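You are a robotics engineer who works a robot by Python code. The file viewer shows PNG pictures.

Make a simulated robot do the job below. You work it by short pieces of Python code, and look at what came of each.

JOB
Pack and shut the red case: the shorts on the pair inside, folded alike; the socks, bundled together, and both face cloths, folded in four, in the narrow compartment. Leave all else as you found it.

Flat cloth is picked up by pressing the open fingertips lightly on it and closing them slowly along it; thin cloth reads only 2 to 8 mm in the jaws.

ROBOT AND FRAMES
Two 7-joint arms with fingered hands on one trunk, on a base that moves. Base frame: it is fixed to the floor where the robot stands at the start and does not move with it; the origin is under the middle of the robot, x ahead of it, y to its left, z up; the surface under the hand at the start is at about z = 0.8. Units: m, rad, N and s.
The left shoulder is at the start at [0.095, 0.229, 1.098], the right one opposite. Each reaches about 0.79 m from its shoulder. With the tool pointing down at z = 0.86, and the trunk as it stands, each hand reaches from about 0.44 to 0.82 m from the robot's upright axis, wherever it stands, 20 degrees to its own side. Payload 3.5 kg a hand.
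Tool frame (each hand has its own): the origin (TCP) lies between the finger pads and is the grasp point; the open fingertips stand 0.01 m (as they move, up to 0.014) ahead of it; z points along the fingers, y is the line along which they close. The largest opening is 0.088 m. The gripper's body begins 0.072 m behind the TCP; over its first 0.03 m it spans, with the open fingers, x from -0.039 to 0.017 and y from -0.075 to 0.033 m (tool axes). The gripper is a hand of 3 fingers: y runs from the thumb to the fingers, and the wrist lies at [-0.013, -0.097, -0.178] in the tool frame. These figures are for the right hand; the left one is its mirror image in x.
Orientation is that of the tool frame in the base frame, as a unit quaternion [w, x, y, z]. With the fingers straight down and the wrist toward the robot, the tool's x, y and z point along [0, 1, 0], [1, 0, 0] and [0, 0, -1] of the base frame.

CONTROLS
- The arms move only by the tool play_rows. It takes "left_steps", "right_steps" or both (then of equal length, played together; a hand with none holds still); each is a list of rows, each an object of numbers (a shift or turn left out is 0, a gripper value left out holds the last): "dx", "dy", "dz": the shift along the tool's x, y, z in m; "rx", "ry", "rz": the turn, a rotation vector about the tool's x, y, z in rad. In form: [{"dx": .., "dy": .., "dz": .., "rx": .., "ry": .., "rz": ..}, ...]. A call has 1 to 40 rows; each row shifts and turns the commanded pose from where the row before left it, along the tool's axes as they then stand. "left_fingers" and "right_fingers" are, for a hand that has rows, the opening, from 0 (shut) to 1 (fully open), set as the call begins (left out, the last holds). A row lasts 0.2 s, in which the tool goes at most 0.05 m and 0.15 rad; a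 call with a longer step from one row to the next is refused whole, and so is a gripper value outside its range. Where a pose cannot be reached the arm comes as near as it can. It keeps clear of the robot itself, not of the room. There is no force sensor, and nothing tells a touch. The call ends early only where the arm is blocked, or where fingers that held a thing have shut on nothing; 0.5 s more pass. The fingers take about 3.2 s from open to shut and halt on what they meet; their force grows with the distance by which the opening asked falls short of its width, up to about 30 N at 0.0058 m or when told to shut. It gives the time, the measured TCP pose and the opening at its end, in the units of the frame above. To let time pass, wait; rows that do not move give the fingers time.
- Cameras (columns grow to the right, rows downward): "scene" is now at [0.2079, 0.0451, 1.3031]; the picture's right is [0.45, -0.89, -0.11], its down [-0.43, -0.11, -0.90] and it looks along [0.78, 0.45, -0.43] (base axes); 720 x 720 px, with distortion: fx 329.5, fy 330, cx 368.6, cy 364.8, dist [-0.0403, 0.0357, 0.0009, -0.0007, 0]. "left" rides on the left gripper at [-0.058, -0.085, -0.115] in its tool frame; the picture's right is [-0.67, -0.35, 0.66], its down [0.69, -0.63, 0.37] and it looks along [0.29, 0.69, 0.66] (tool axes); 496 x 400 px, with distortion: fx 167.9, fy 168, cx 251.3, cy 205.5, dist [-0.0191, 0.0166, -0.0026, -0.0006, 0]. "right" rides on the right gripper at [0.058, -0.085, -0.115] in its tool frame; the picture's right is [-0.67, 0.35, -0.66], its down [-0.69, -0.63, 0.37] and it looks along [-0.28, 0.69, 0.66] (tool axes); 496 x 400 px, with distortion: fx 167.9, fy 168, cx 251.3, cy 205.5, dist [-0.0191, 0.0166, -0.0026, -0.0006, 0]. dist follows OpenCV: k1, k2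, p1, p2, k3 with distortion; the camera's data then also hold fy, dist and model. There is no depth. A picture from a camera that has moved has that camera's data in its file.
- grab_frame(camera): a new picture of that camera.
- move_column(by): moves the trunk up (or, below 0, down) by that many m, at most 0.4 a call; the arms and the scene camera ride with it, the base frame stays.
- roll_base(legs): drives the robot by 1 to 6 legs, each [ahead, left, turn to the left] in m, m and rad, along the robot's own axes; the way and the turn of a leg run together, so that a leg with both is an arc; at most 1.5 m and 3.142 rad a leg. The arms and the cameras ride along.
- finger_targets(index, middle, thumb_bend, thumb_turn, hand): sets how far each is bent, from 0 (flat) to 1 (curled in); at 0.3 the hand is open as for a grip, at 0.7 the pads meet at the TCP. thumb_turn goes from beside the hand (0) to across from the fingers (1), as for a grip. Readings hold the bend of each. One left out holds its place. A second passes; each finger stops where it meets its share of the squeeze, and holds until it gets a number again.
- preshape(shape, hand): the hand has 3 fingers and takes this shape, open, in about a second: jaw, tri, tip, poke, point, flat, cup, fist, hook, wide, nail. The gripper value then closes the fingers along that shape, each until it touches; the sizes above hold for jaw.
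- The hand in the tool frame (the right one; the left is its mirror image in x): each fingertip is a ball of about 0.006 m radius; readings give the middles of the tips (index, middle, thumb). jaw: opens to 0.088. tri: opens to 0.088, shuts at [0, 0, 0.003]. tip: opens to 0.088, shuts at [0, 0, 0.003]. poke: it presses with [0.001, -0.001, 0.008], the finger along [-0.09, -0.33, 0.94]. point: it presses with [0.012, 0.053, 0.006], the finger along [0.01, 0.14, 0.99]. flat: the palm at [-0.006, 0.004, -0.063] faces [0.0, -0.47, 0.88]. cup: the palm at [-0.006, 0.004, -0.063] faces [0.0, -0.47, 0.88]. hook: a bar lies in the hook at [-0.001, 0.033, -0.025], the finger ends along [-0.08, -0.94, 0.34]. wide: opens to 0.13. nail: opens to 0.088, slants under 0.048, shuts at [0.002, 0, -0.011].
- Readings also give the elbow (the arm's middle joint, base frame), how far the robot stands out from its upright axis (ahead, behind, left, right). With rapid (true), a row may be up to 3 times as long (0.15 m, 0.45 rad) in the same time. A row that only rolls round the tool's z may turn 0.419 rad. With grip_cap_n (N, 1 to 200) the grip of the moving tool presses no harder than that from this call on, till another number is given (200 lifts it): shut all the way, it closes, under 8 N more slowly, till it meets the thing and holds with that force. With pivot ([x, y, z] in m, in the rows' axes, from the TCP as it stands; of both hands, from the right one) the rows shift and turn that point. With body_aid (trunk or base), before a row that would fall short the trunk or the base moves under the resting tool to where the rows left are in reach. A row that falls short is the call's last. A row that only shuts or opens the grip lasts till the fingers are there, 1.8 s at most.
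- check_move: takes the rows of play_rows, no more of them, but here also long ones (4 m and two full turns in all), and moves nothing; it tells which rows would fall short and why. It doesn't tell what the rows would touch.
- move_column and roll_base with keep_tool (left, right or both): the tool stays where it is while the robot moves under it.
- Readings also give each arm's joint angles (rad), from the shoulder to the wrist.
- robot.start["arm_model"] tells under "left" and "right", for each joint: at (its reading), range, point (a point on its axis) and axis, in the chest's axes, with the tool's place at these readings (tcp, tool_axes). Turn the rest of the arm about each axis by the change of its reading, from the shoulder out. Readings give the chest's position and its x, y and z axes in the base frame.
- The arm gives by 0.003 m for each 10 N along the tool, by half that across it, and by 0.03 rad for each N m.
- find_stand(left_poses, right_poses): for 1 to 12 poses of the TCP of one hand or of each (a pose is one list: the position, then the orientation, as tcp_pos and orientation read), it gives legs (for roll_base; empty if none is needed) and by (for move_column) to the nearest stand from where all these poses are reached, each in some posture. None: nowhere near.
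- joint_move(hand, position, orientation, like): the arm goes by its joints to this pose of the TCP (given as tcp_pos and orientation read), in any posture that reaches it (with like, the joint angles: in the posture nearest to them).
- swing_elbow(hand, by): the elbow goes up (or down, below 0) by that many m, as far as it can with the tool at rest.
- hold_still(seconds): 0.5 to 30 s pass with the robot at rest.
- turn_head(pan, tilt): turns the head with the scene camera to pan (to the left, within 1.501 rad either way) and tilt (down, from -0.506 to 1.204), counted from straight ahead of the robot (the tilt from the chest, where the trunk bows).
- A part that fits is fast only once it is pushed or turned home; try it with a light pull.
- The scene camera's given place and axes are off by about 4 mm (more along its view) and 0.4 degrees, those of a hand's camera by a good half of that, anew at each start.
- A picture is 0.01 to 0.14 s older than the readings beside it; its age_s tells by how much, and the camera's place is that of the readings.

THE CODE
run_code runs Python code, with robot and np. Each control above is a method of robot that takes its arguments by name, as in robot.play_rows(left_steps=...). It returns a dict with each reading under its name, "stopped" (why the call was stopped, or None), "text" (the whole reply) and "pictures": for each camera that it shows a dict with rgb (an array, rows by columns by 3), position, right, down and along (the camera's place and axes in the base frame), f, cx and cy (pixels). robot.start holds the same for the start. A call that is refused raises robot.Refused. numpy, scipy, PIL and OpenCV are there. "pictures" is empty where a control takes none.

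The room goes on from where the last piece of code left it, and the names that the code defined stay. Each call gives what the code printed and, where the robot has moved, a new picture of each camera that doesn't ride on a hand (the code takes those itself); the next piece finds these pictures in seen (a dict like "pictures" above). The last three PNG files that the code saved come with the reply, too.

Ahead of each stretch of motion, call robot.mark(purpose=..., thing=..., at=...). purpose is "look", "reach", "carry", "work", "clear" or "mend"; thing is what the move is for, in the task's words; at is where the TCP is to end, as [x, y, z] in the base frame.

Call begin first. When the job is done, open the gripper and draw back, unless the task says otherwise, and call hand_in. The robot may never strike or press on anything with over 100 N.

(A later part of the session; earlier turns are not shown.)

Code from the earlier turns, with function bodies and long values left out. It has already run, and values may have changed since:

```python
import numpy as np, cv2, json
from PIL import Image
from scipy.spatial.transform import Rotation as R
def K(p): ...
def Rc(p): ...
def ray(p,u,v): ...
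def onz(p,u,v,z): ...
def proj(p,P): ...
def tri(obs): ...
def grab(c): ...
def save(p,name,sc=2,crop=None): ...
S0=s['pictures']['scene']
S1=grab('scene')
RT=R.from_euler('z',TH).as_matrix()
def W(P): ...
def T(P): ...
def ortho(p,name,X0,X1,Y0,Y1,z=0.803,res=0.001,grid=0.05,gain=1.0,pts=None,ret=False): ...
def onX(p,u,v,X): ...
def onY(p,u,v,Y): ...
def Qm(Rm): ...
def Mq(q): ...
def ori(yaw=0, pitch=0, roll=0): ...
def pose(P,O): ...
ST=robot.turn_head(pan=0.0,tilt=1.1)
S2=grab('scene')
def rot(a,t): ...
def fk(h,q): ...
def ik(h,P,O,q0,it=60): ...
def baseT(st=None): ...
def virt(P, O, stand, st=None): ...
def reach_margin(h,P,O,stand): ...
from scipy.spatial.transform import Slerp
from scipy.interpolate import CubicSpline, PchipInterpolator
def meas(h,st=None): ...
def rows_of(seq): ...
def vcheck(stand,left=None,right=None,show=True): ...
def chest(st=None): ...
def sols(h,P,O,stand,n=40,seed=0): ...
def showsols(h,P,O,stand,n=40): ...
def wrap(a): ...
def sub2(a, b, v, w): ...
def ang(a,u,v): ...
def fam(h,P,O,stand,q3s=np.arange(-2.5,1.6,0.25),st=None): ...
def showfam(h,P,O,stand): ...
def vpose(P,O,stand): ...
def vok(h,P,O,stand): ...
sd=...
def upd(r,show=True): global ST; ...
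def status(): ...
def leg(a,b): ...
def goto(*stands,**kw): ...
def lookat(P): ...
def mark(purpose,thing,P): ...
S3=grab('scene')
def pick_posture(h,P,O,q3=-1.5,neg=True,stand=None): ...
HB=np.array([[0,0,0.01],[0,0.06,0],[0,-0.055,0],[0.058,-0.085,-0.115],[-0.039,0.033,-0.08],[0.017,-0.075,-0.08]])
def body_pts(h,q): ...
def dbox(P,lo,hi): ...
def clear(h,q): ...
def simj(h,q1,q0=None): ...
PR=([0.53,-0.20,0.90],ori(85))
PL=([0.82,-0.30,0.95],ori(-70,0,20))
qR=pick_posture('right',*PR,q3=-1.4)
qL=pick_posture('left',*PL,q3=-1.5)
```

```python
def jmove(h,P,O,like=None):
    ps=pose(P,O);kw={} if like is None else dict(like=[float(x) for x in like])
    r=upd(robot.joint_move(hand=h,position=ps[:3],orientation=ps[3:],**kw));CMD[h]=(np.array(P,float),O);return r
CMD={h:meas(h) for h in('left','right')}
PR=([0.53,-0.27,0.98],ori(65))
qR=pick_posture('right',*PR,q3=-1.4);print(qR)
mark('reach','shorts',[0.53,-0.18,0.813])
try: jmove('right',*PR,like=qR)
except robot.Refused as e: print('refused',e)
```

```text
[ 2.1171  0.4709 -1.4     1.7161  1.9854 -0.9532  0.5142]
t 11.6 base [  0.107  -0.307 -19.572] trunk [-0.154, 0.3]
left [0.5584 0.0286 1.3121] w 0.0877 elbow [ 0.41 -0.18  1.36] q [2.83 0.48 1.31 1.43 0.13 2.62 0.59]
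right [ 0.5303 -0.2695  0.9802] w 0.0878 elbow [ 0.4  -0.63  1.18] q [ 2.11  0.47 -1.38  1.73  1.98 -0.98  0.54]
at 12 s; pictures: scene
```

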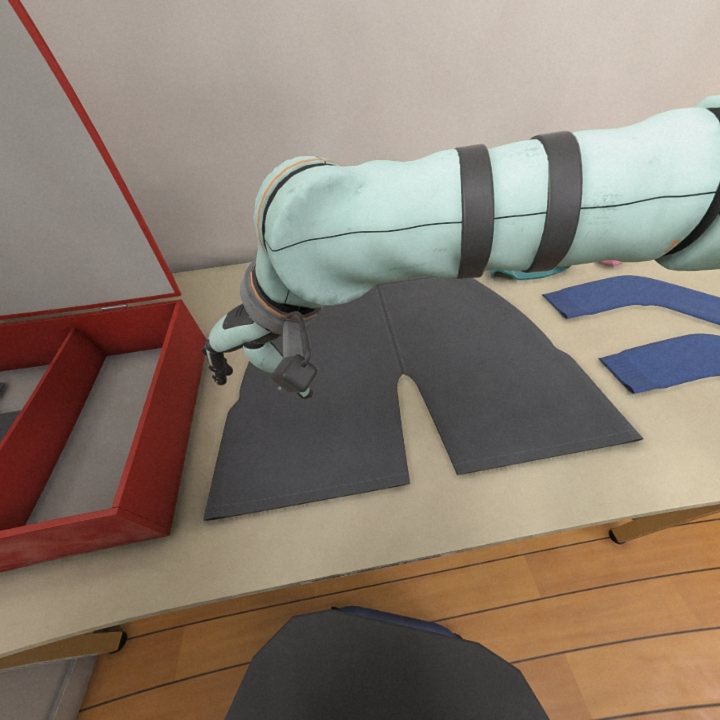

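```python
for P,O,q3 in (([0.66,-0.12,1.10],ori(-50,0,10),-1.2),([0.66,-0.12,1.10],ori(-50,0,10),-0.6)):
  for neg in (True,False):
    q=pick_posture('left',P,O,q3,neg);print(q);simj('left',q)
```

```text
[ 1.9171  1.9686 -1.2     2.0205  2.3027 -1.4513  0.4035]
[0.55 0.03 1.3 ] elb [ 0.41 -0.18  1.36] wr [0.47 0.07 1.49] {'lid': 0.247, 'case': 0.249, 'wall': 0.367, 'tab': 0.328}
[0.46 0.18 1.28] elb [ 0.45 -0.13  1.35] wr [0.4  0.12 1.48] {'lid': 0.329, 'case': 0.239, 'wall': 0.29, 'tab': 0.323}
[0.3  0.27 1.33] elb [ 0.47 -0.09  1.33] wr [0.33 0.12 1.48] {'lid': 0.349, 'case': 0.228, 'wall': 0.191, 'tab': 0.315}
[0.15 0.22 1.45] elb [ 0.48 -0.04  1.3 ] wr [0.3  0.07 1.49] {'lid': 0.331, 'case': 0.217, 'wall': 0.206, 'tab': 0.307}
[0.11 0.05 1.58] elb [ 0.49 -0.    1.28] wr [0.3  0.01 1.5 ] {'lid': 0.322, 'case': 0.208, 'wall': 0.37, 'tab': 0.297}
[ 0.25 -0.16  1.63] elb [0.48 0.04 1.25] wr [ 0.36 -0.06  1.49] {'lid': 0.323, 'case': 0.199, 'wall': 0.4, 'tab': 0.288}
[ 0.48 -0.29  1.53] elb [0.47 0.08 1.22] wr [ 0.44 -0.1   1.45] {'lid': 0.334, 'case': 0.193, 'wall': 0.362, 'tab': 0.279}
[ 0.65 -0.26  1.31] elb [0.44 0.11 1.2 ] wr [ 0.53 -0.1   1.38] {'lid': 0.248, 'case': 0.189, 'wall': 0.328, 'tab': 0.27}
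[ 0.66 -0.12  1.09] elb [0.4  0.14 1.18] wr [ 0.58 -0.06  1.28] {'lid': 0.139, 'case': 0.171, 'wall': 0.3, 'tab': 0.263}
[ 1.9171  1.9686 -1.2     2.0205 -1.674   1.4513  2.7099]
[0.55 0.03 1.3 ] elb [ 0.41 -0.18  1.36] wr [0.47 0.07 1.49] {'lid': 0.247, 'case': 0.249, 'wall': 0.367, 'tab': 0.328}
[0.43 0.11 1.27] elb [ 0.45 -0.13  1.35] wr [0.4  0.12 1.48] {'lid': 0.365, 'case': 0.239, 'wall': 0.305, 'tab': 0.323}
[0.29 0.1  1.27] elb [ 0.47 -0.09  1.33] wr [0.33 0.12 1.48] {'lid': 0.349, 'case': 0.228, 'wall': 0.294, 'tab': 0.315}
[0.21 0.01 1.3 ] elb [ 0.48 -0.04  1.3 ] wr [0.3  0.07 1.49] {'lid': 0.331, 'case': 0.217, 'wall': 0.368, 'tab': 0.307}
[ 0.22 -0.11  1.34] elb [ 0.49 -0.    1.28] wr [0.3  0.01 1.5 ] {'lid': 0.322, 'case': 0.208, 'wall': 0.435, 'tab': 0.297}
[ 0.32 -0.21  1.34] elb [0.48 0.04 1.25] wr [ 0.36 -0.06  1.49] {'lid': 0.323, 'case': 0.199, 'wall': 0.4, 'tab': 0.288}
[ 0.46 -0.25  1.3 ] elb [0.47 0.08 1.22] wr [ 0.44 -0.1   1.45] {'lid': 0.334, 'case': 0.193, 'wall': 0.362, 'tab': 0.279}
[ 0.59 -0.21  1.21] elb [0.44 0.11 1.2 ] wr [ 0.53 -0.1   1.38] {'lid': 0.264, 'case': 0.189, 'wall': 0.328, 'tab': 0.27}
[ 0.66 -0.12  1.09] elb [0.4  0.14 1.18] wr [ 0.58 -0.06  1.28] {'lid': 0.139, 'case': 0.171, 'wall': 0.3, 'tab': 0.263}
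[ 1.3005  1.991  -0.6     1.9941  2.3449 -1.4054  0.3704]
[0.55 0.03 1.3 ] elb [ 0.41 -0.18  1.36] wr [0.47 0.07 1.49] {'lid': 0.247, 'case': 0.249, 'wall': 0.367, 'tab': 0.328}
[0.49 0.18 1.26] elb [ 0.47 -0.13  1.33] wr [0.44 0.12 1.46] {'lid': 0.298, 'case': 0.231, 'wall': 0.292, 'tab': 0.318}
[0.36 0.28 1.3 ] elb [ 0.5  -0.09  1.3 ] wr [0.4  0.13 1.45] {'lid': 0.312, 'case': 0.214, 'wall': 0.186, 'tab': 0.305}
[0.23 0.26 1.42] elb [ 0.52 -0.04  1.26] wr [0.37 0.11 1.46] {'lid': 0.288, 'case': 0.198, 'wall': 0.17, 'tab': 0.291}
[0.2  0.12 1.57] elb [0.52 0.01 1.22] wr [0.37 0.05 1.47] {'lid': 0.283, 'case': 0.186, 'wall': 0.298, 'tab': 0.278}
[ 0.31 -0.09  1.63] elb [0.5  0.06 1.2 ] wr [ 0.41 -0.01  1.46] {'lid': 0.294, 'case': 0.177, 'wall': 0.384, 'tab': 0.267}
[ 0.51 -0.23  1.53] elb [0.47 0.09 1.18] wr [ 0.47 -0.05  1.43] {'lid': 0.32, 'case': 0.174, 'wall': 0.347, 'tab': 0.26}
[ 0.66 -0.24  1.31] elb [0.43 0.12 1.18] wr [ 0.54 -0.07  1.36] {'lid': 0.233, 'case': 0.177, 'wall': 0.318, 'tab': 0.257}
[ 0.66 -0.12  1.09] elb [0.39 0.14 1.19] wr [ 0.58 -0.06  1.28] {'lid': 0.139, 'case': 0.171, 'wall': 0.302, 'tab': 0.258}
[ 1.3005  1.991  -0.6     1.9941 -1.598   1.4054  2.7105]
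[0.55 0.03 1.3 ] elb [ 0.41 -0.18  1.36] wr [0.47 0.07 1.49] {'lid': 0.247, 'case': 0.249, 'wall': 0.367, 'tab': 0.328}
[0.45 0.11 1.25] elb [ 0.47 -0.13  1.33] wr [0.44 0.12 1.46] {'lid': 0.338, 'case': 0.231, 'wall': 0.308, 'tab': 0.318}
[0.33 0.11 1.25] elb [ 0.5  -0.09  1.3 ] wr [0.4  0.13 1.45] {'lid': 0.312, 'case': 0.214, 'wall': 0.282, 'tab': 0.305}
[0.25 0.04 1.29] elb [ 0.52 -0.04  1.26] wr [0.37 0.11 1.46] {'lid': 0.288, 'case': 0.198, 'wall': 0.334, 'tab': 0.291}
[ 0.26 -0.07  1.34] elb [0.52 0.01 1.22] wr [0.37 0.05 1.47] {'lid': 0.283, 'case': 0.186, 'wall': 0.387, 'tab': 0.278}
[ 0.34 -0.17  1.35] elb [0.5  0.06 1.2 ] wr [ 0.41 -0.01  1.46] {'lid': 0.294, 'case': 0.177, 'wall': 0.384, 'tab': 0.267}
[ 0.47 -0.22  1.3 ] elb [0.47 0.09 1.18] wr [ 0.47 -0.05  1.43] {'lid': 0.32, 'case': 0.174, 'wall': 0.347, 'tab': 0.26}
[ 0.59 -0.2   1.2 ] elb [0.43 0.12 1.18] wr [ 0.54 -0.07  1.36] {'lid': 0.253, 'case': 0.177, 'wall': 0.318, 'tab': 0.257}
[ 0.66 -0.12  1.09] elb [0.39 0.14 1.19] wr [ 0.58 -0.06  1.28] {'lid': 0.14, 'case': 0.171, 'wall': 0.302, 'tab': 0.258}
at 12 s; pictures: none, as the robot has not moved
```

```python
PL=([0.68,-0.15,1.10],ori(-55,0,12))
qL=pick_posture('left',*PL,q3=-1.2);print(qL,clear('left',qL))
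mark('reach','shorts',[0.875,-0.285,0.813])
try: jmove('left',*PL,like=qL)
except robot.Refused as e: print('refused',e)
```

```text
[ 1.9145  1.8526 -1.2     1.9636  2.2616 -1.4301  0.3542] {'lid': 0.136, 'case': 0.177, 'wall': 0.317, 'tab': 0.264}
t 18.3 base [  0.107  -0.307 -19.572] trunk [-0.154, 0.3]
left [ 0.6802 -0.1505  1.0997] w 0.0878 elbow [0.43 0.12 1.18] q [ 1.78  1.85 -1.03  1.97  2.27 -1.45  0.38]
right [ 0.5301 -0.27    0.98  ] w 0.0878 elbow [ 0.4  -0.63  1.18] q [ 2.11  0.48 -1.38  1.73  1.98 -0.98  0.54]
at 18 s; pictures: scene
```

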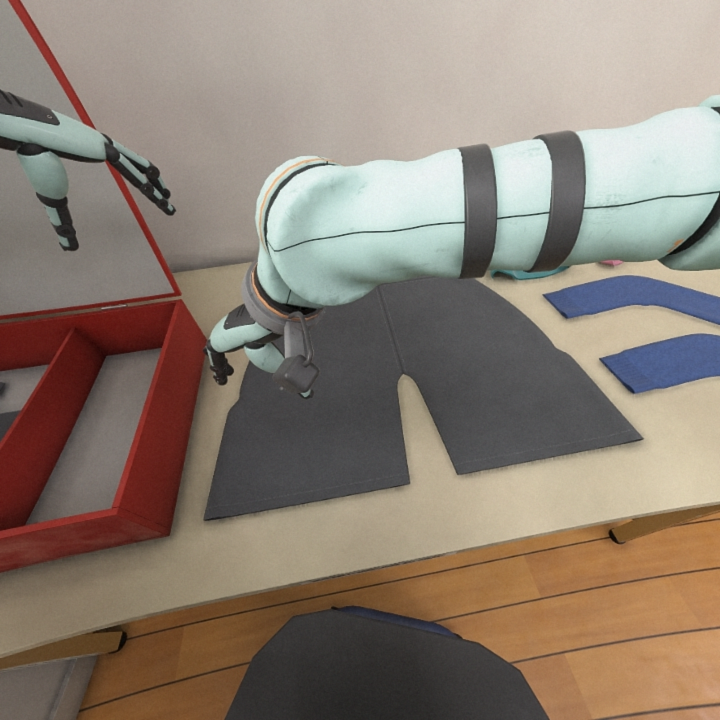

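```python
def dense(start,wps,N=400,linear=False):
    Ps=np.array([start[0]]+[w[0] for w in wps],float);Os=R.from_matrix(np.array([start[1]]+[w[1] for w in wps]))
    k=np.arange(len(Ps));u=np.linspace(0,k[-1],N)
    if linear or len(Ps)==2: P=np.stack([np.interp(u,k,Ps[:,i]) for i in range(3)],1)
    else: P=PchipInterpolator(k,Ps)(u)
    return P,Slerp(k,Os)(u)
def plan(left=None,right=None,v=0.04,w=0.13,linear=False,ease=True,vs=None):
    D={h:dense(CMD[h],wp,linear=linear) for h,wp in(('left',left),('right',right)) if wp is not None}
    cost=np.max([np.maximum(np.linalg.norm(np.diff(P,axis=0),axis=1)/v,(O[:-1].inv()*O[1:]).magnitude()/w) for P,O in D.values()],0)
    s=np.r_[0,np.cumsum(cost+1e-9)];tot=s[-1]
    if ease and tot>1.2:
        n=int(np.ceil(tot+1.0));wt=np.ones(n);wt[0]=0.6;wt[-1]=0.4
    else:
        n=max(1,int(np.ceil(tot-1e-6)));wt=np.ones(n)
    si=np.cumsum(wt)/wt.sum()*tot;idx=np.interp(si,s,np.arange(len(s)))
    out={}
    for h,(P,O) in D.items():
        k=np.arange(len(P));sl=Slerp(k,O)
        out[h]=[CMD[h]]+[(np.array([np.interp(i,k,P[:,j]) for j in range(3)]),sl(min(i,k[-1])).as_matrix()) for i in idx]
    return out
def simplan(pl,verbose=False):
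    c,Rch=chest()
    for h,seq in pl.items():
        q=np.array(ST[h+'_joint angles']);mins={};em=0
        for P,O in seq[1:]:
            q,e,_=ik(h,Rch.T@(W(P)-c),Rch.T@RT@O,q);em=max(em,e)
            for k_,v_ in clear(h,q).items(): mins[k_]=min(mins.get(k_,9),v_)
        print(h,'rows',len(seq)-1,'clear',mins,'err',round(em,4),'q',q.round(2))
def check(pl,show=True):
    r=robot.check_move(**{h+'_steps':rows_of(s)[:40] for h,s in pl.items()});t=[l for l in r['text'].split('\n') if 'fingertips' not in l]
    if show: print(t)
    return 'every row is in reach' in r['text']
def play(pl,lf=None,rf=None,show=True,**kw):
    n=len(next(iter(pl.values())))-1
    for a in range(0,n,40):
        k=dict(kw)
        for h,s in pl.items(): k[h+'_steps']=rows_of(s[a:a+41])
        if lf is not None and 'left' in pl: k['left_fingers']=float(min(1,lf/0.088))
        if rf is not None and 'right' in pl: k['right_fingers']=float(min(1,rf/0.088))
        r=upd(robot.play_rows(**k),False)
        if r['stopped']:
            for h in pl: CMD[h]=meas(h)
            status();return False
        for h,s in pl.items(): CMD[h]=s[min(a+40,n)]
    if show:
        for h in pl:
            p,o=meas(h);print(h,p.round(4),'err mm',((p-CMD[h][0])*1000).round(1),'rot',round(R.from_matrix(o.T@CMD[h][1]).magnitude(),3),'w',ST[h+'_gripper_width'],'elb',T(ST[h+'_elbow']).round(2),'q',np.round(ST[h+'_joint angles'],2))
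    return True
def move(left=None,right=None,lf=None,rf=None,v=0.04,w=0.13,linear=False,force=False,sim=False,**kw):
    pl=plan(left,right,v,w,linear)
    if sim: simplan(pl)
    if not check(pl,False) and not force:
        check(pl);raise RuntimeError('not in reach')
    return play(pl,lf,rf,**kw)
OL=ori(-75,0,18);OR=ori(90)
Lw=[([0.80,-0.27,0.97],ori(-68,0,16)),([0.873,-0.281,0.835],OL)]
Rw=[([0.53,-0.205,0.90],ori(84)),([0.53,-0.186,0.835],OR)]
pl=plan(Lw,Rw);simplan(pl)
if check(pl):
    play(pl,0.045,0.045)
    print(ST['left_fingertips'],ST['right_fingertips'],ST['left_bend'])
    L1=grab('left');R1=grab('right');save(L1,'left.png');save(R1,'right.png')
```

```text
left rows 11 clear {'lid': 0.038, 'case': 0.062, 'wall': 0.167, 'tab': 0.072} err 0.0002 q [ 1.37  1.01 -1.08  1.1   1.9  -0.93 -0.53]
right rows 11 clear {'lid': 0.228, 'case': 0.017, 'wall': 0.477, 'tab': 0.074} err 0.0002 q [ 1.78  0.05 -1.38  1.29  2.   -1.   -0.15]
['every row is in reach']
left [ 0.8728 -0.2814  0.8346] err mm [-0.2 -0.4 -0.4] rot 0.005 w 0.0445 elb [ 0.57 -0.03  1.03] q [ 1.36  1.02 -1.06  1.13  1.88 -0.95 -0.51]
right [ 0.5298 -0.1862  0.8352] err mm [-0.2 -0.2  0.2] rot 0.005 w 0.0443 elb [ 0.43 -0.55  1.05] q [ 1.78  0.05 -1.37  1.31  1.98 -1.01 -0.12]
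[[-0.005, 0.0279, 0.0026], [0.0086, 0.0282, 0.003], [-0.0001, -0.0288, 0.0023]] [[0.0057, 0.028, 0.0031], [-0.0092, 0.0284, 0.0033], [0.0, -0.0294, 0.0013]] [0.5, 0.5, 0.5, 1.0]
at 21 s; pictures: scene, left.png, right.png
```

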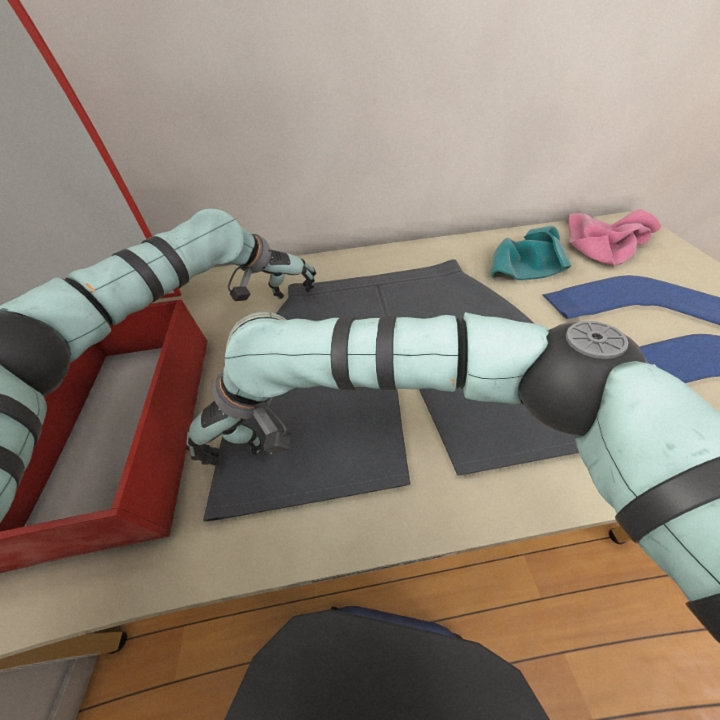

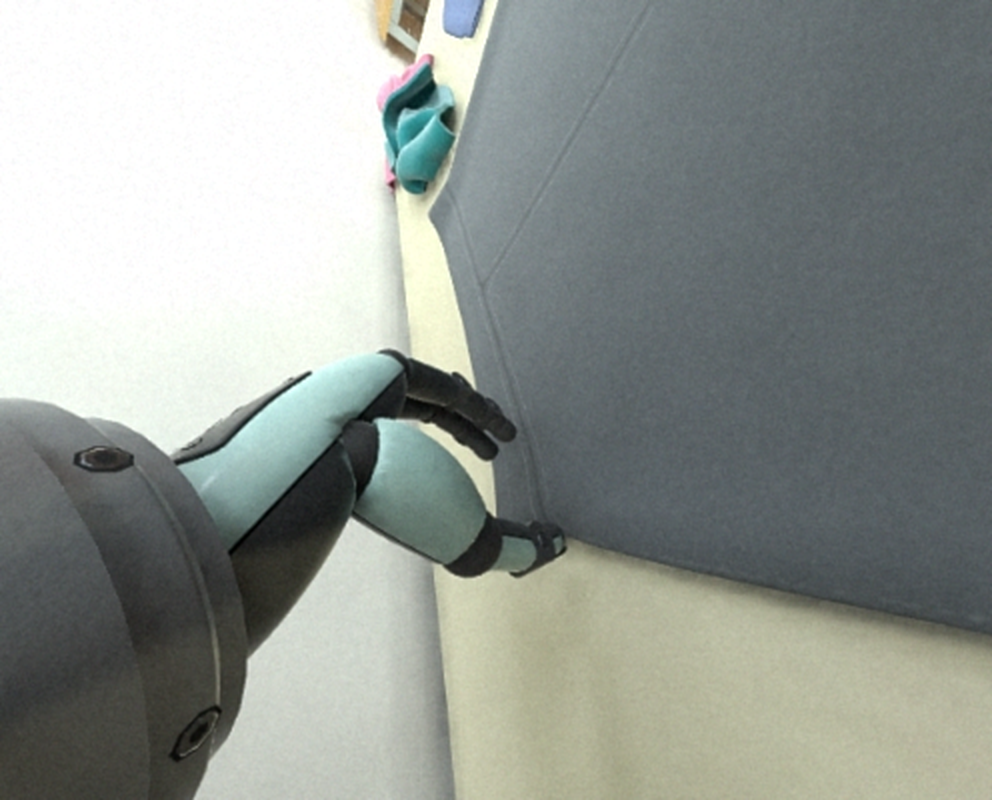

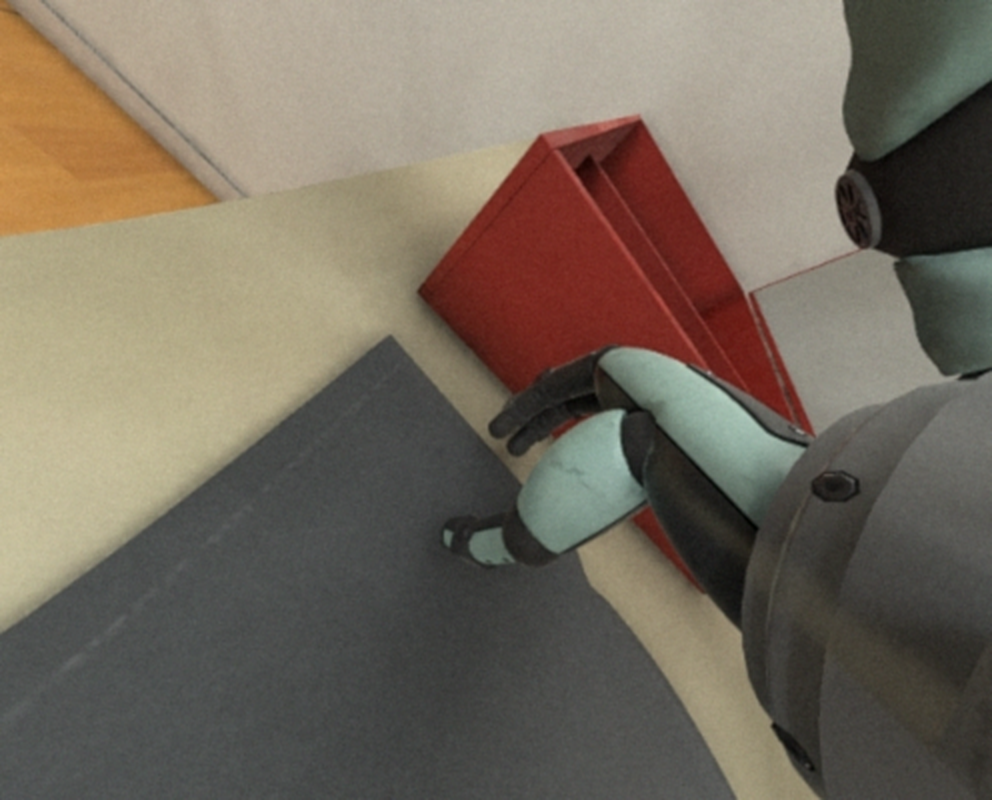

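```python
for nm,o in dict(hem=[(S3,204,519.5),(R1,195.5,167.5),(S0,499,617)],case=[(S3,170,534.5),(R1,209,146),(S0,463.5,626.5)],notch=[(S3,238,399),(R1,293,290)],seam=[(S3,378,284.5),(L1,242,143.5)]).items():
    X,e=tri(o);print(nm,T(X),e)
def tipsT(h,st=None):
    p,o=meas(h,st);return p+np.array((st or ST)[h+'_fingertips'])@o.T
print(tipsT('left'),tipsT('right'))
ortho(L1,'o1.png',0.75,1.0,-0.45,-0.15,z=0.806,res=0.0004,pts=tipsT('left'))
ortho(R1,'o2.png',0.40,0.68,-0.35,-0.05,z=0.806,res=0.0004,pts=tipsT('right'))
```

```text
hem [ 0.4553 -0.1436  0.8094] [0.0014, 0.0012, 0.0006]
case [ 0.4461 -0.0978  0.8043] [0.0018, 0.0008, 0.001]
notch [ 0.6466 -0.1706  0.8016] [0.0003, 0.0003]
seam [ 0.8899 -0.4597  0.8052] [0.0035, 0.0035]
[[ 0.8761 -0.3094  0.8307]
 [ 0.8888 -0.3063  0.8344]
 [ 0.866  -0.2534  0.8323]] [[ 0.5241 -0.1582  0.8321]
 [ 0.539  -0.1578  0.8318]
 [ 0.5298 -0.2156  0.8339]]
at 21 s; pictures: o1.png, o2.png
```

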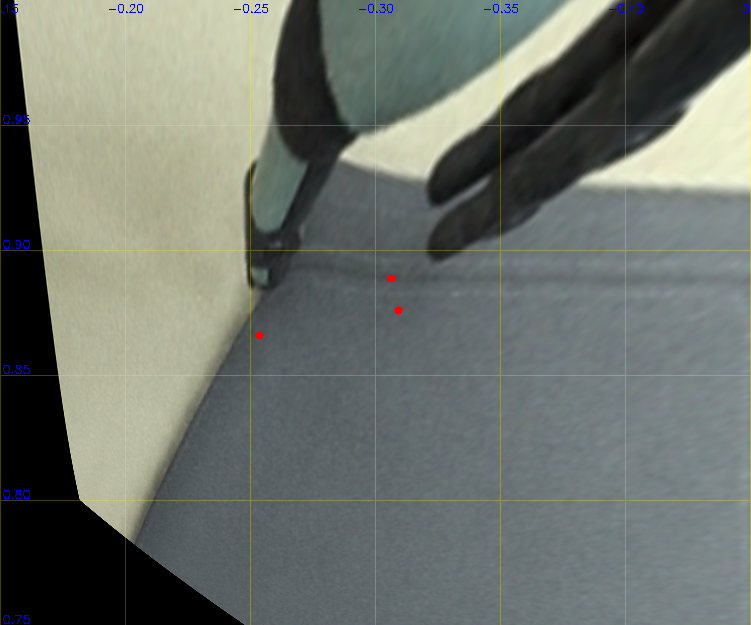

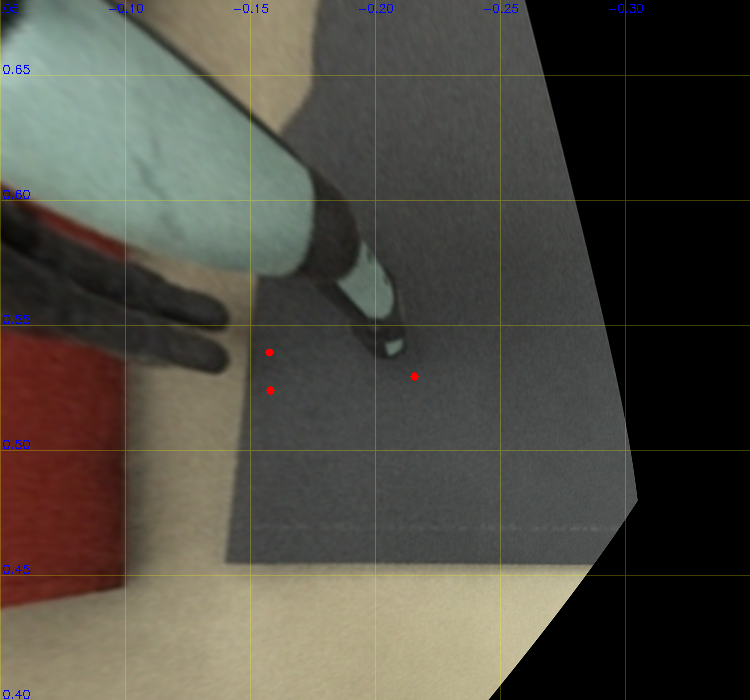

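```python
def at(h,z=None,d=(0,0,0),O=None):
    P=CMD[h][0]+np.array(d,float)
    if z is not None: P=np.array([P[0],P[1],z])
    return (P,CMD[h][1] if O is None else O)
for z in (0.815,0.811):
    move([at('left',z)],[at('right',z)],v=0.015)
    print(tipsT('left')[:,2],tipsT('right')[:,2],ST['left_fingertips'],ST['right_fingertips'])
L1=grab('left');R1=grab('right');save(L1,'left.png',5,(190,170,350,320));save(R1,'right.png',5,(160,150,320,300))
```

```text
left [ 0.8733 -0.2814  0.8145] err mm [ 0.3 -0.4 -0.5] rot 0.005 w 0.0445 elb [ 0.57 -0.03  1.02] q [ 1.33  0.99 -1.05  1.1   1.86 -0.91 -0.54]
right [ 0.5299 -0.186   0.8152] err mm [-0.1  0.   0.2] rot 0.005 w 0.0443 elb [ 0.43 -0.54  1.03] q [ 1.74  0.03 -1.39  1.29  1.95 -0.99 -0.14]
[0.8106 0.8143 0.8122] [0.8121 0.8118 0.8139] [[-0.005, 0.0279, 0.0026], [0.0086, 0.0282, 0.003], [-0.0001, -0.0288, 0.0023]] [[0.0057, 0.028, 0.0031], [-0.0092, 0.0284, 0.0033], [0.0, -0.0294, 0.0013]]
left [ 0.873  -0.2815  0.8114] err mm [-0.  -0.5  0.4] rot 0.006 w 0.0445 elb [ 0.57 -0.03  1.02] q [ 1.32  0.99 -1.05  1.1   1.86 -0.91 -0.55]
right [ 0.5302 -0.1861  0.8118] err mm [ 0.2 -0.1  0.8] rot 0.005 w 0.0443 elb [ 0.43 -0.54  1.03] q [ 1.73  0.03 -1.39  1.28  1.95 -0.99 -0.15]
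[0.8075 0.8113 0.809 ] [0.8087 0.8084 0.8105] [[-0.005, 0.0279, 0.0026], [0.0086, 0.0282, 0.003], [-0.0001, -0.0288, 0.0023]] [[0.0057, 0.028, 0.0031], [-0.0092, 0.0284, 0.0033], [0.0, -0.0294, 0.0013]]
at 23 s; pictures: scene, left.png, right.png
```

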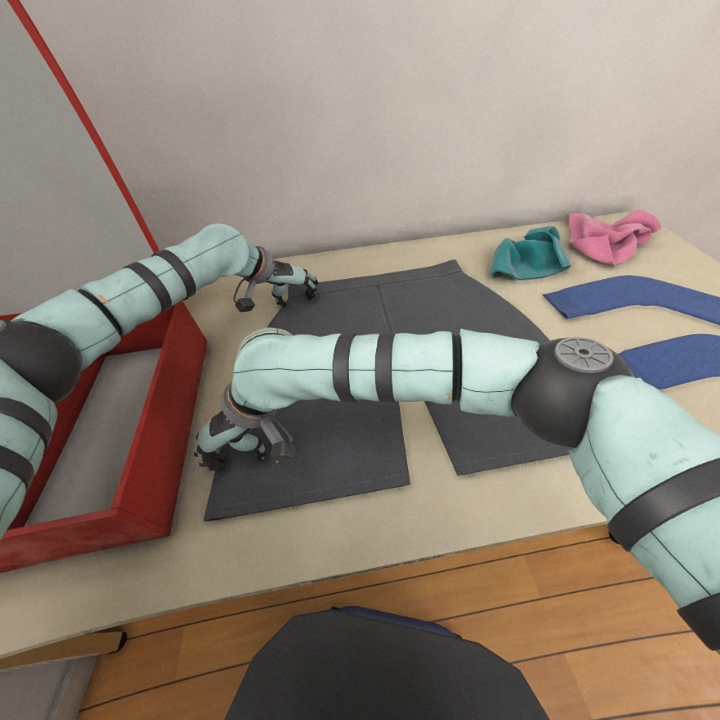

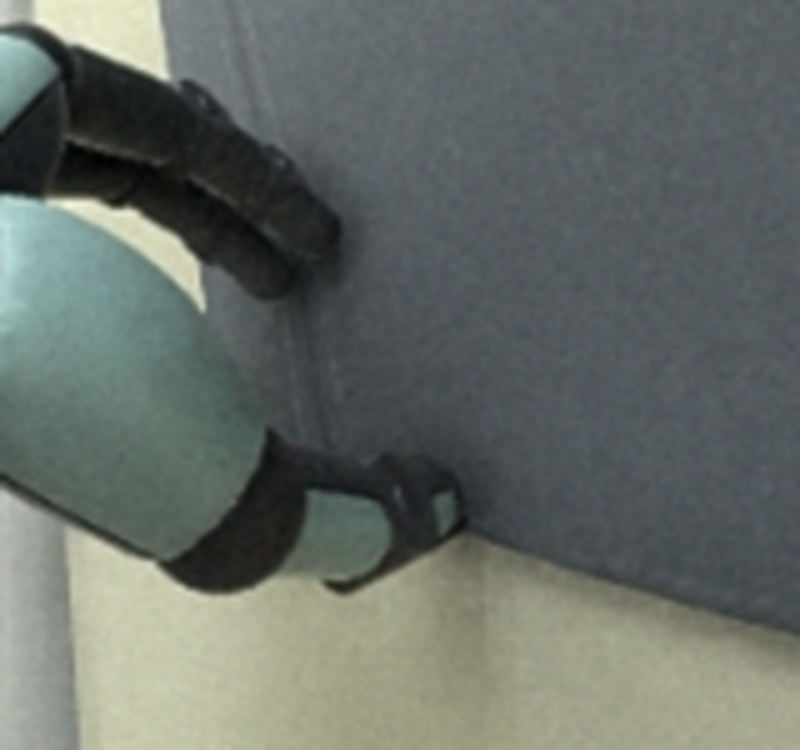

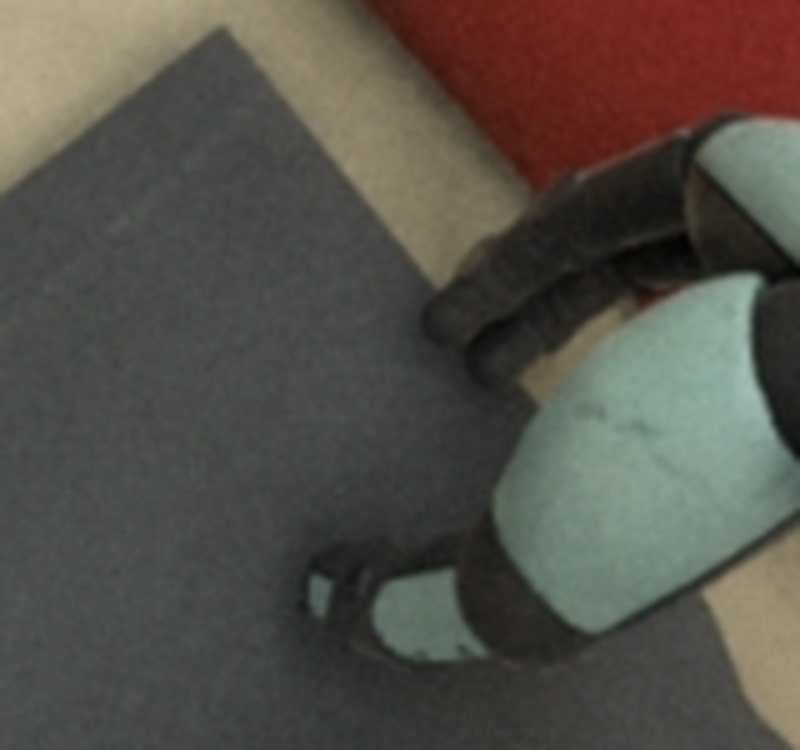

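```python
def pinch_plan(specs,n=8,hold=2):
    # specs: hand -> (end position, end orientation); even steps, then rest
    pl={}
    for h,(P,O) in specs.items():
        p0,o0=CMD[h];sl=Slerp([0,1],R.from_matrix([o0,O]));seq=[CMD[h]]
        for i in range(1,n+1):
            t=i/n;p=p0+(np.array(P)-p0)*t;p[2]=p0[2]+(P[2]-p0[2])*min(1,t*3);seq.append((p,sl(min(1,t*3)).as_matrix()))
        seq+=[seq[-1]]*hold;pl[h]=seq
    return pl
OL=ori(-75,1.5,18);OR=ori(90,2)
pl=pinch_plan({'left':(at('left',0.8098,(0.005,-0.019,0))[0],OL),'right':(at('right',0.8098,(0,-0.02,0))[0],OR)})
play(pl,0,0)
print(ST['left_fingertips'],ST['right_fingertips'])
def hands(crop=True):
    global L1,R1
    L1=grab('left');R1=grab('right')
    if crop:
        a=cv2.resize(L1['rgb'][130:340,170:380],None,fx=3.5,fy=3.5,interpolation=cv2.INTER_CUBIC);b=cv2.resize(R1['rgb'][130:340,126:336],None,fx=3.5,fy=3.5,interpolation=cv2.INTER_CUBIC)
    else:
        a=cv2.resize(L1['rgb'],None,fx=1.6,fy=1.6,interpolation=cv2.INTER_CUBIC);b=cv2.resize(R1['rgb'],None,fx=1.6,fy=1.6,interpolation=cv2.INTER_CUBIC)
    Image.fromarray(np.hstack([a,b])).save('hands.png')
hands()
```

```text
left [ 0.8778 -0.3022  0.8114] err mm [-0.2 -2.2  1.6] rot 0.006 w 0.0 elb [ 0.57 -0.05  1.02] q [ 1.34  0.93 -1.04  1.03  1.86 -0.9  -0.56]
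right [ 0.5298 -0.2061  0.8121] err mm [-0.2 -0.1  2.3] rot 0.003 w 0.0009 elb [ 0.43 -0.57  1.03] q [ 1.7   0.11 -1.4   1.36  1.94 -0.94 -0.18]
[[-0.0057, 0.004, 0.0044], [0.0095, 0.0002, 0.0037], [-0.0004, -0.0119, 0.004]] [[0.0048, -0.0003, 0.0037], [-0.0091, 0.0049, 0.003], [-0.0023, -0.0131, 0.0032]]
at 25 s; pictures: scene, hands.png
```

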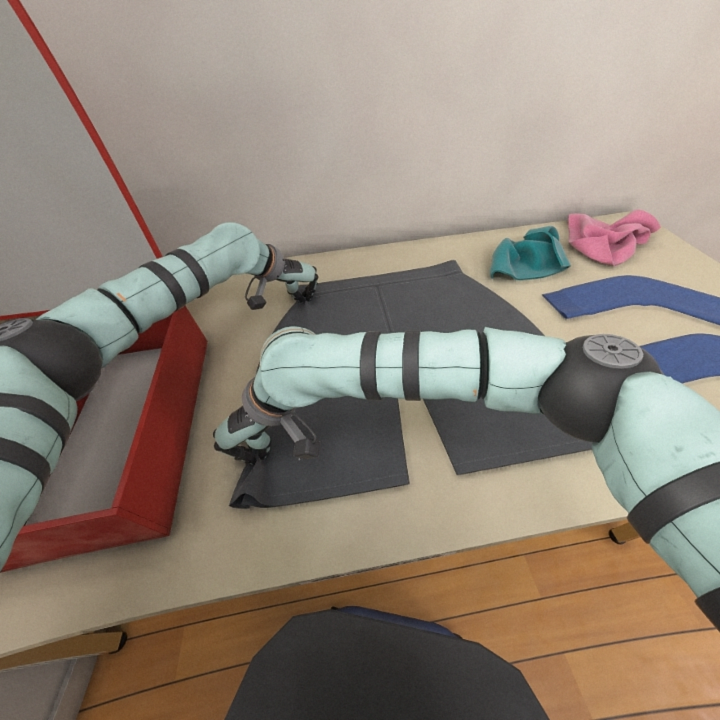

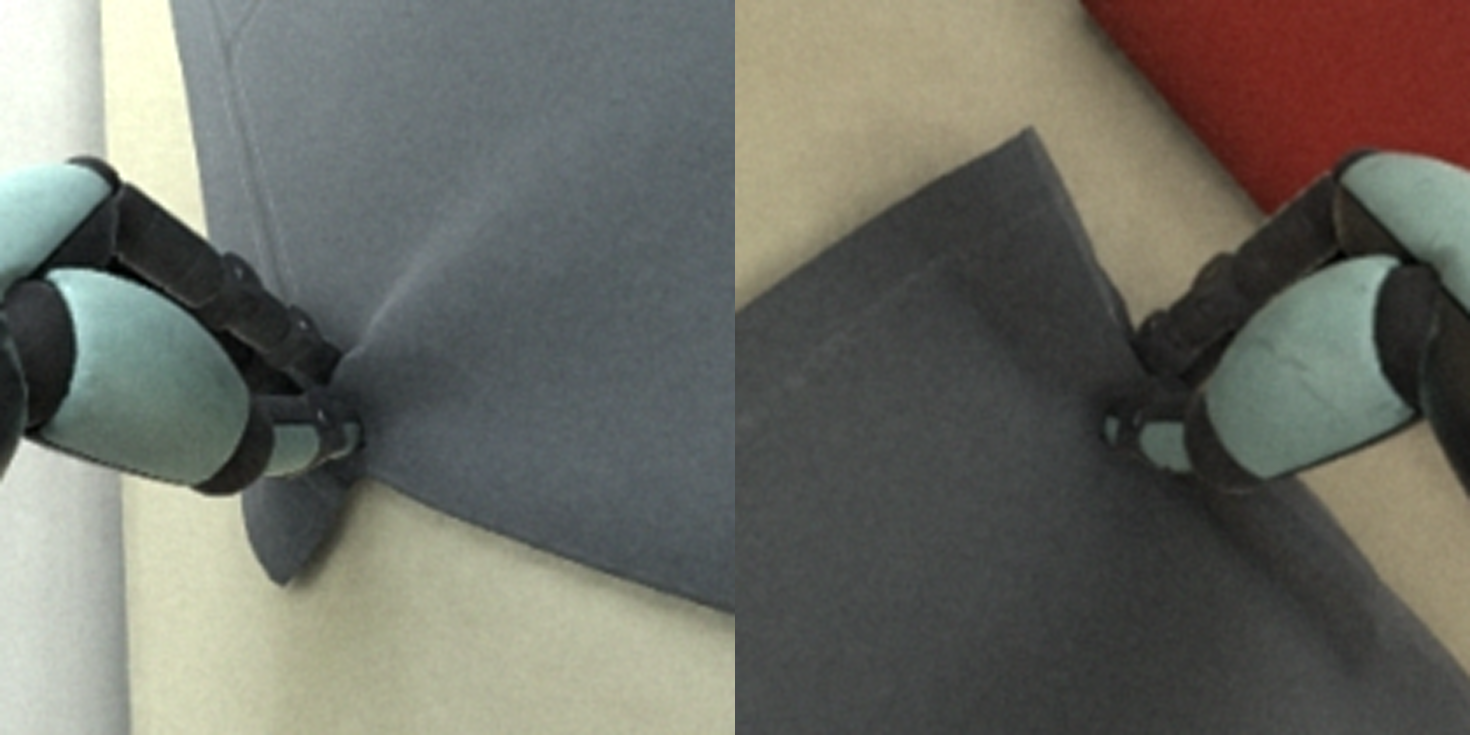

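```python
mark('work','shorts',[0.53,-0.378,0.995])
Lw=[([0.878,-0.315,0.855],ori(-75,0,20)),([0.878,-0.378,0.912],ori(-75,0,24))]
Rw=[([0.53,-0.245,0.90],ori(90)),([0.53,-0.378,0.995],ori(88))]
move(Lw,Rw,v=0.03,sim=True)
hands(False)
```

```text
left rows 10 clear {'lid': 0.05, 'case': 0.049, 'wall': 0.163, 'tab': 0.053} err 0.0001 q [ 1.59  0.84 -1.13  1.04  1.72 -1.01 -0.3 ]
right rows 10 clear {'lid': 0.235, 'case': 0.039, 'wall': 0.477, 'tab': 0.065} err 0.0001 q [ 1.87  0.69 -1.18  1.71  2.4  -1.3  -0.13]
left [ 0.8787 -0.3789  0.9111] err mm [ 0.7 -0.9 -0.9] rot 0.003 w 0.0 elb [ 0.59 -0.1   1.07] q [ 1.6   0.86 -1.15  1.07  1.72 -1.   -0.28]
right [ 0.5302 -0.3779  0.9952] err mm [0.2 0.1 0.2] rot 0.004 w 0.0 elb [ 0.38 -0.72  1.14] q [ 1.87  0.69 -1.17  1.72  2.4  -1.31 -0.12]
at 28 s; pictures: scene, hands.png
```

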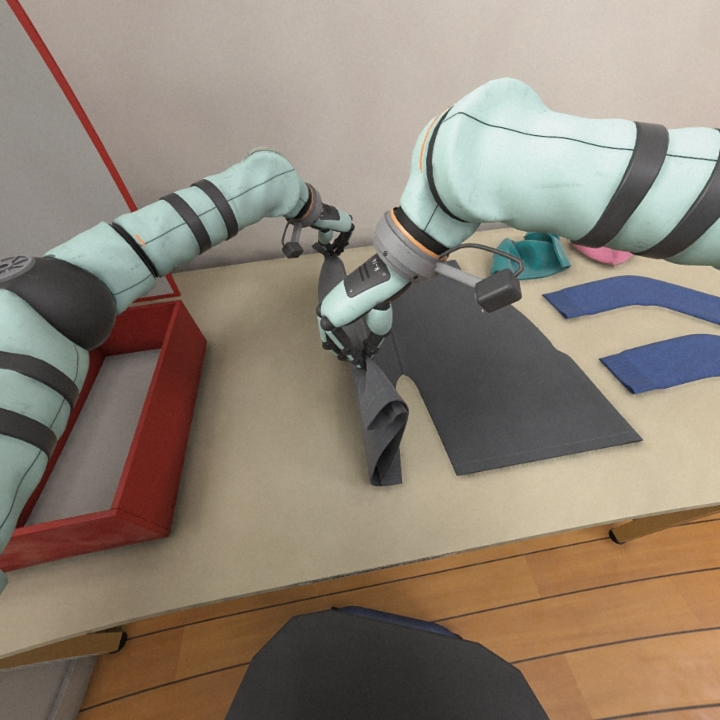

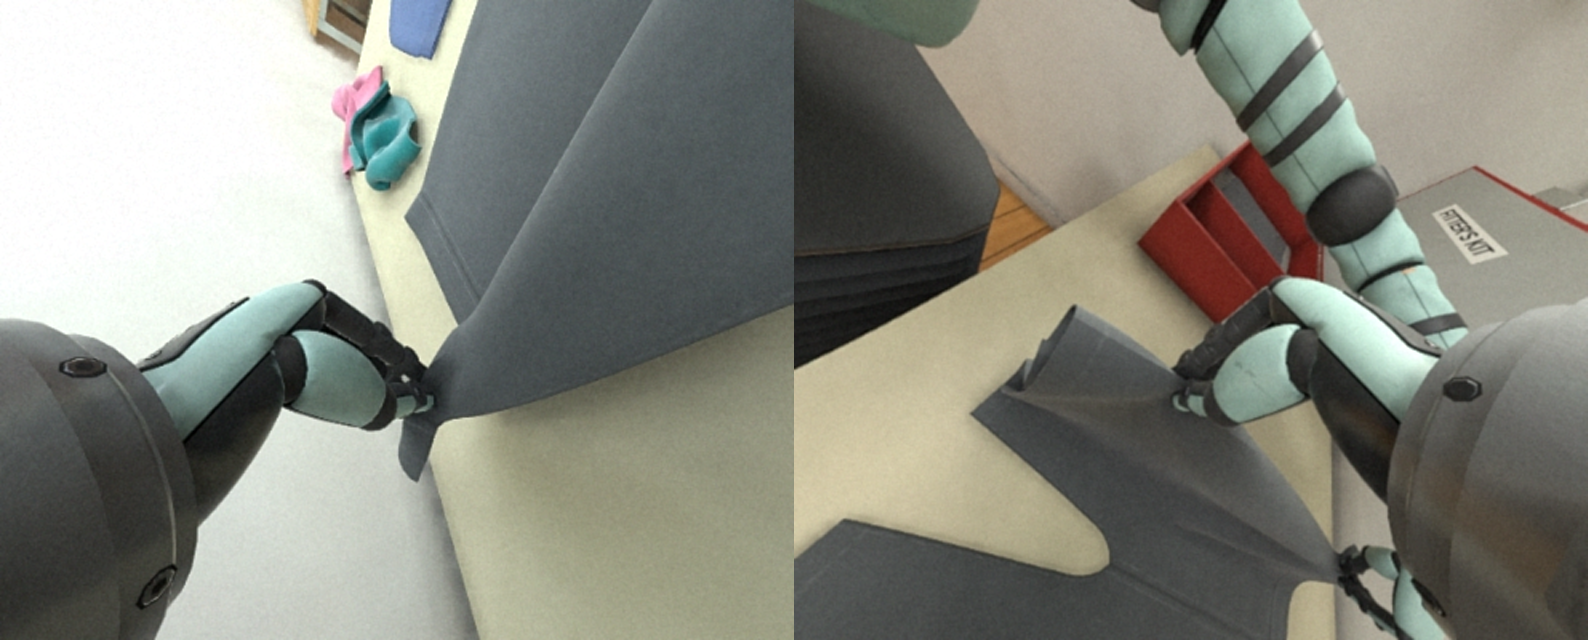

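```python
def sync():
    for h in('left','right'): CMD[h]=meas(h)
b=baseT()
mark('work','shorts',[0.53,-0.54,0.995])
goto((b[0],b[1]-0.165,np.degrees(b[2])));sync()
Lw=[([0.878,-0.59,0.875],ori(-75,0,26)),([0.878,-0.616,0.832],ori(-75,0,28))]
Rw=[([0.53,-0.645,0.915],ori(86,10)),([0.53,-0.70,0.832],ori(85,20))]
pl=plan(Lw,Rw,v=0.03);simplan(pl);check(pl)
hands(False)
```

```text
t 30.2 base [  0.113  -0.475 -19.687] trunk [-0.155, 0.3]
left [ 0.8782 -0.5443  0.9117] w 0.0 elbow [ 0.59 -0.26  1.07] q [ 1.6   0.86 -1.15  1.07  1.72 -1.   -0.28]
right [ 0.5294 -0.5436  0.9954] w 0.0 elbow [ 0.38 -0.88  1.14] q [ 1.87  0.7  -1.17  1.73  2.4  -1.31 -0.11]
left rows 9 clear {'lid': 0.24, 'case': 0.185, 'wall': 0.166, 'tab': 0.063} err 0.0001 q [ 1.56  0.57 -1.22  0.8   1.52 -0.79 -0.31]
right rows 9 clear {'lid': 0.477, 'case': 0.397, 'wall': 0.481, 'tab': 0.049} err 0.0002 q [ 1.15  0.96 -0.96  1.67  2.5  -1.22 -0.87]
['every row is in reach']
at 30 s; pictures: scene, hands.png
```

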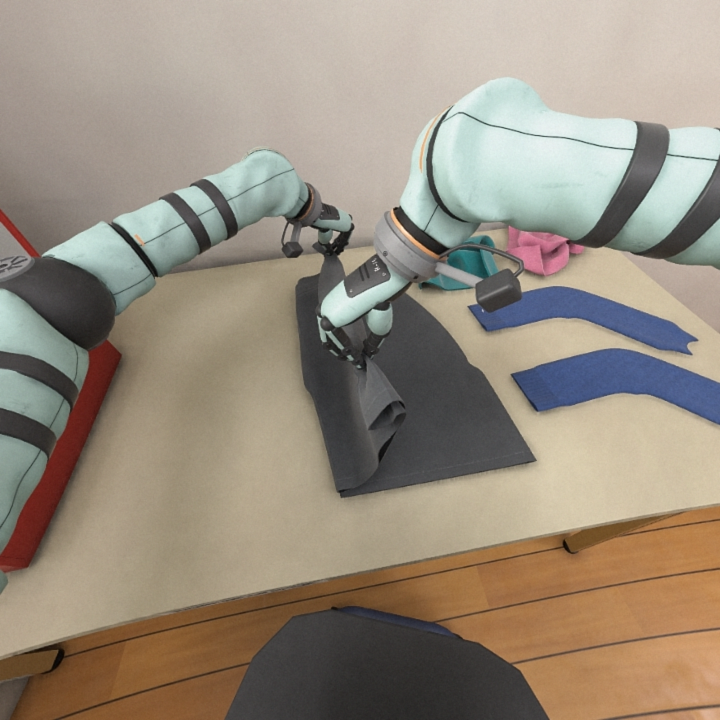

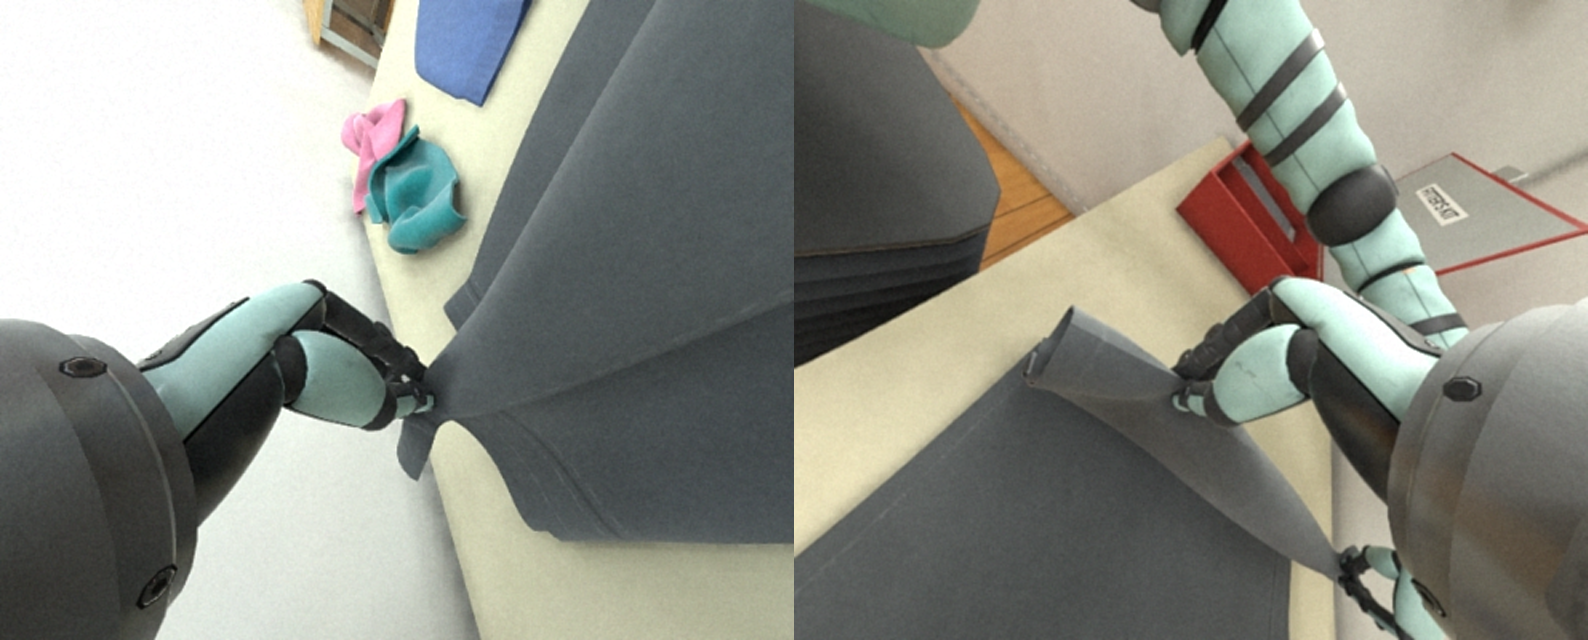

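```python
mark('work','shorts',[0.53,-0.70,0.835])
Lw=[([0.878,-0.59,0.878],ori(-75,0,26)),([0.878,-0.614,0.838],ori(-75,0,28))]
Rw=[([0.53,-0.645,0.918],ori(86,10)),([0.53,-0.698,0.84],ori(85,20))]
move(Lw,Rw,v=0.03)
hands(False)
S=grab('scene');ortho(S,'o1.png',0.35,1.1,-0.95,-0.3,z=0.808,res=0.0008,gain=1.5)
```

```text
left [ 0.8779 -0.6147  0.8379] err mm [-0.1 -0.7 -0.1] rot 0.004 w 0.0 elb [ 0.58 -0.33  1.03] q [ 1.56  0.61 -1.21  0.86  1.5  -0.81 -0.27]
right [ 0.5298 -0.6999  0.8398] err mm [-0.2 -1.9 -0.2] rot 0.006 w 0.0 elb [ 0.27 -0.98  0.99] q [ 1.16  0.97 -0.95  1.7   2.5  -1.22 -0.84]
at 33 s; pictures: scene, hands.png, o1.png
```

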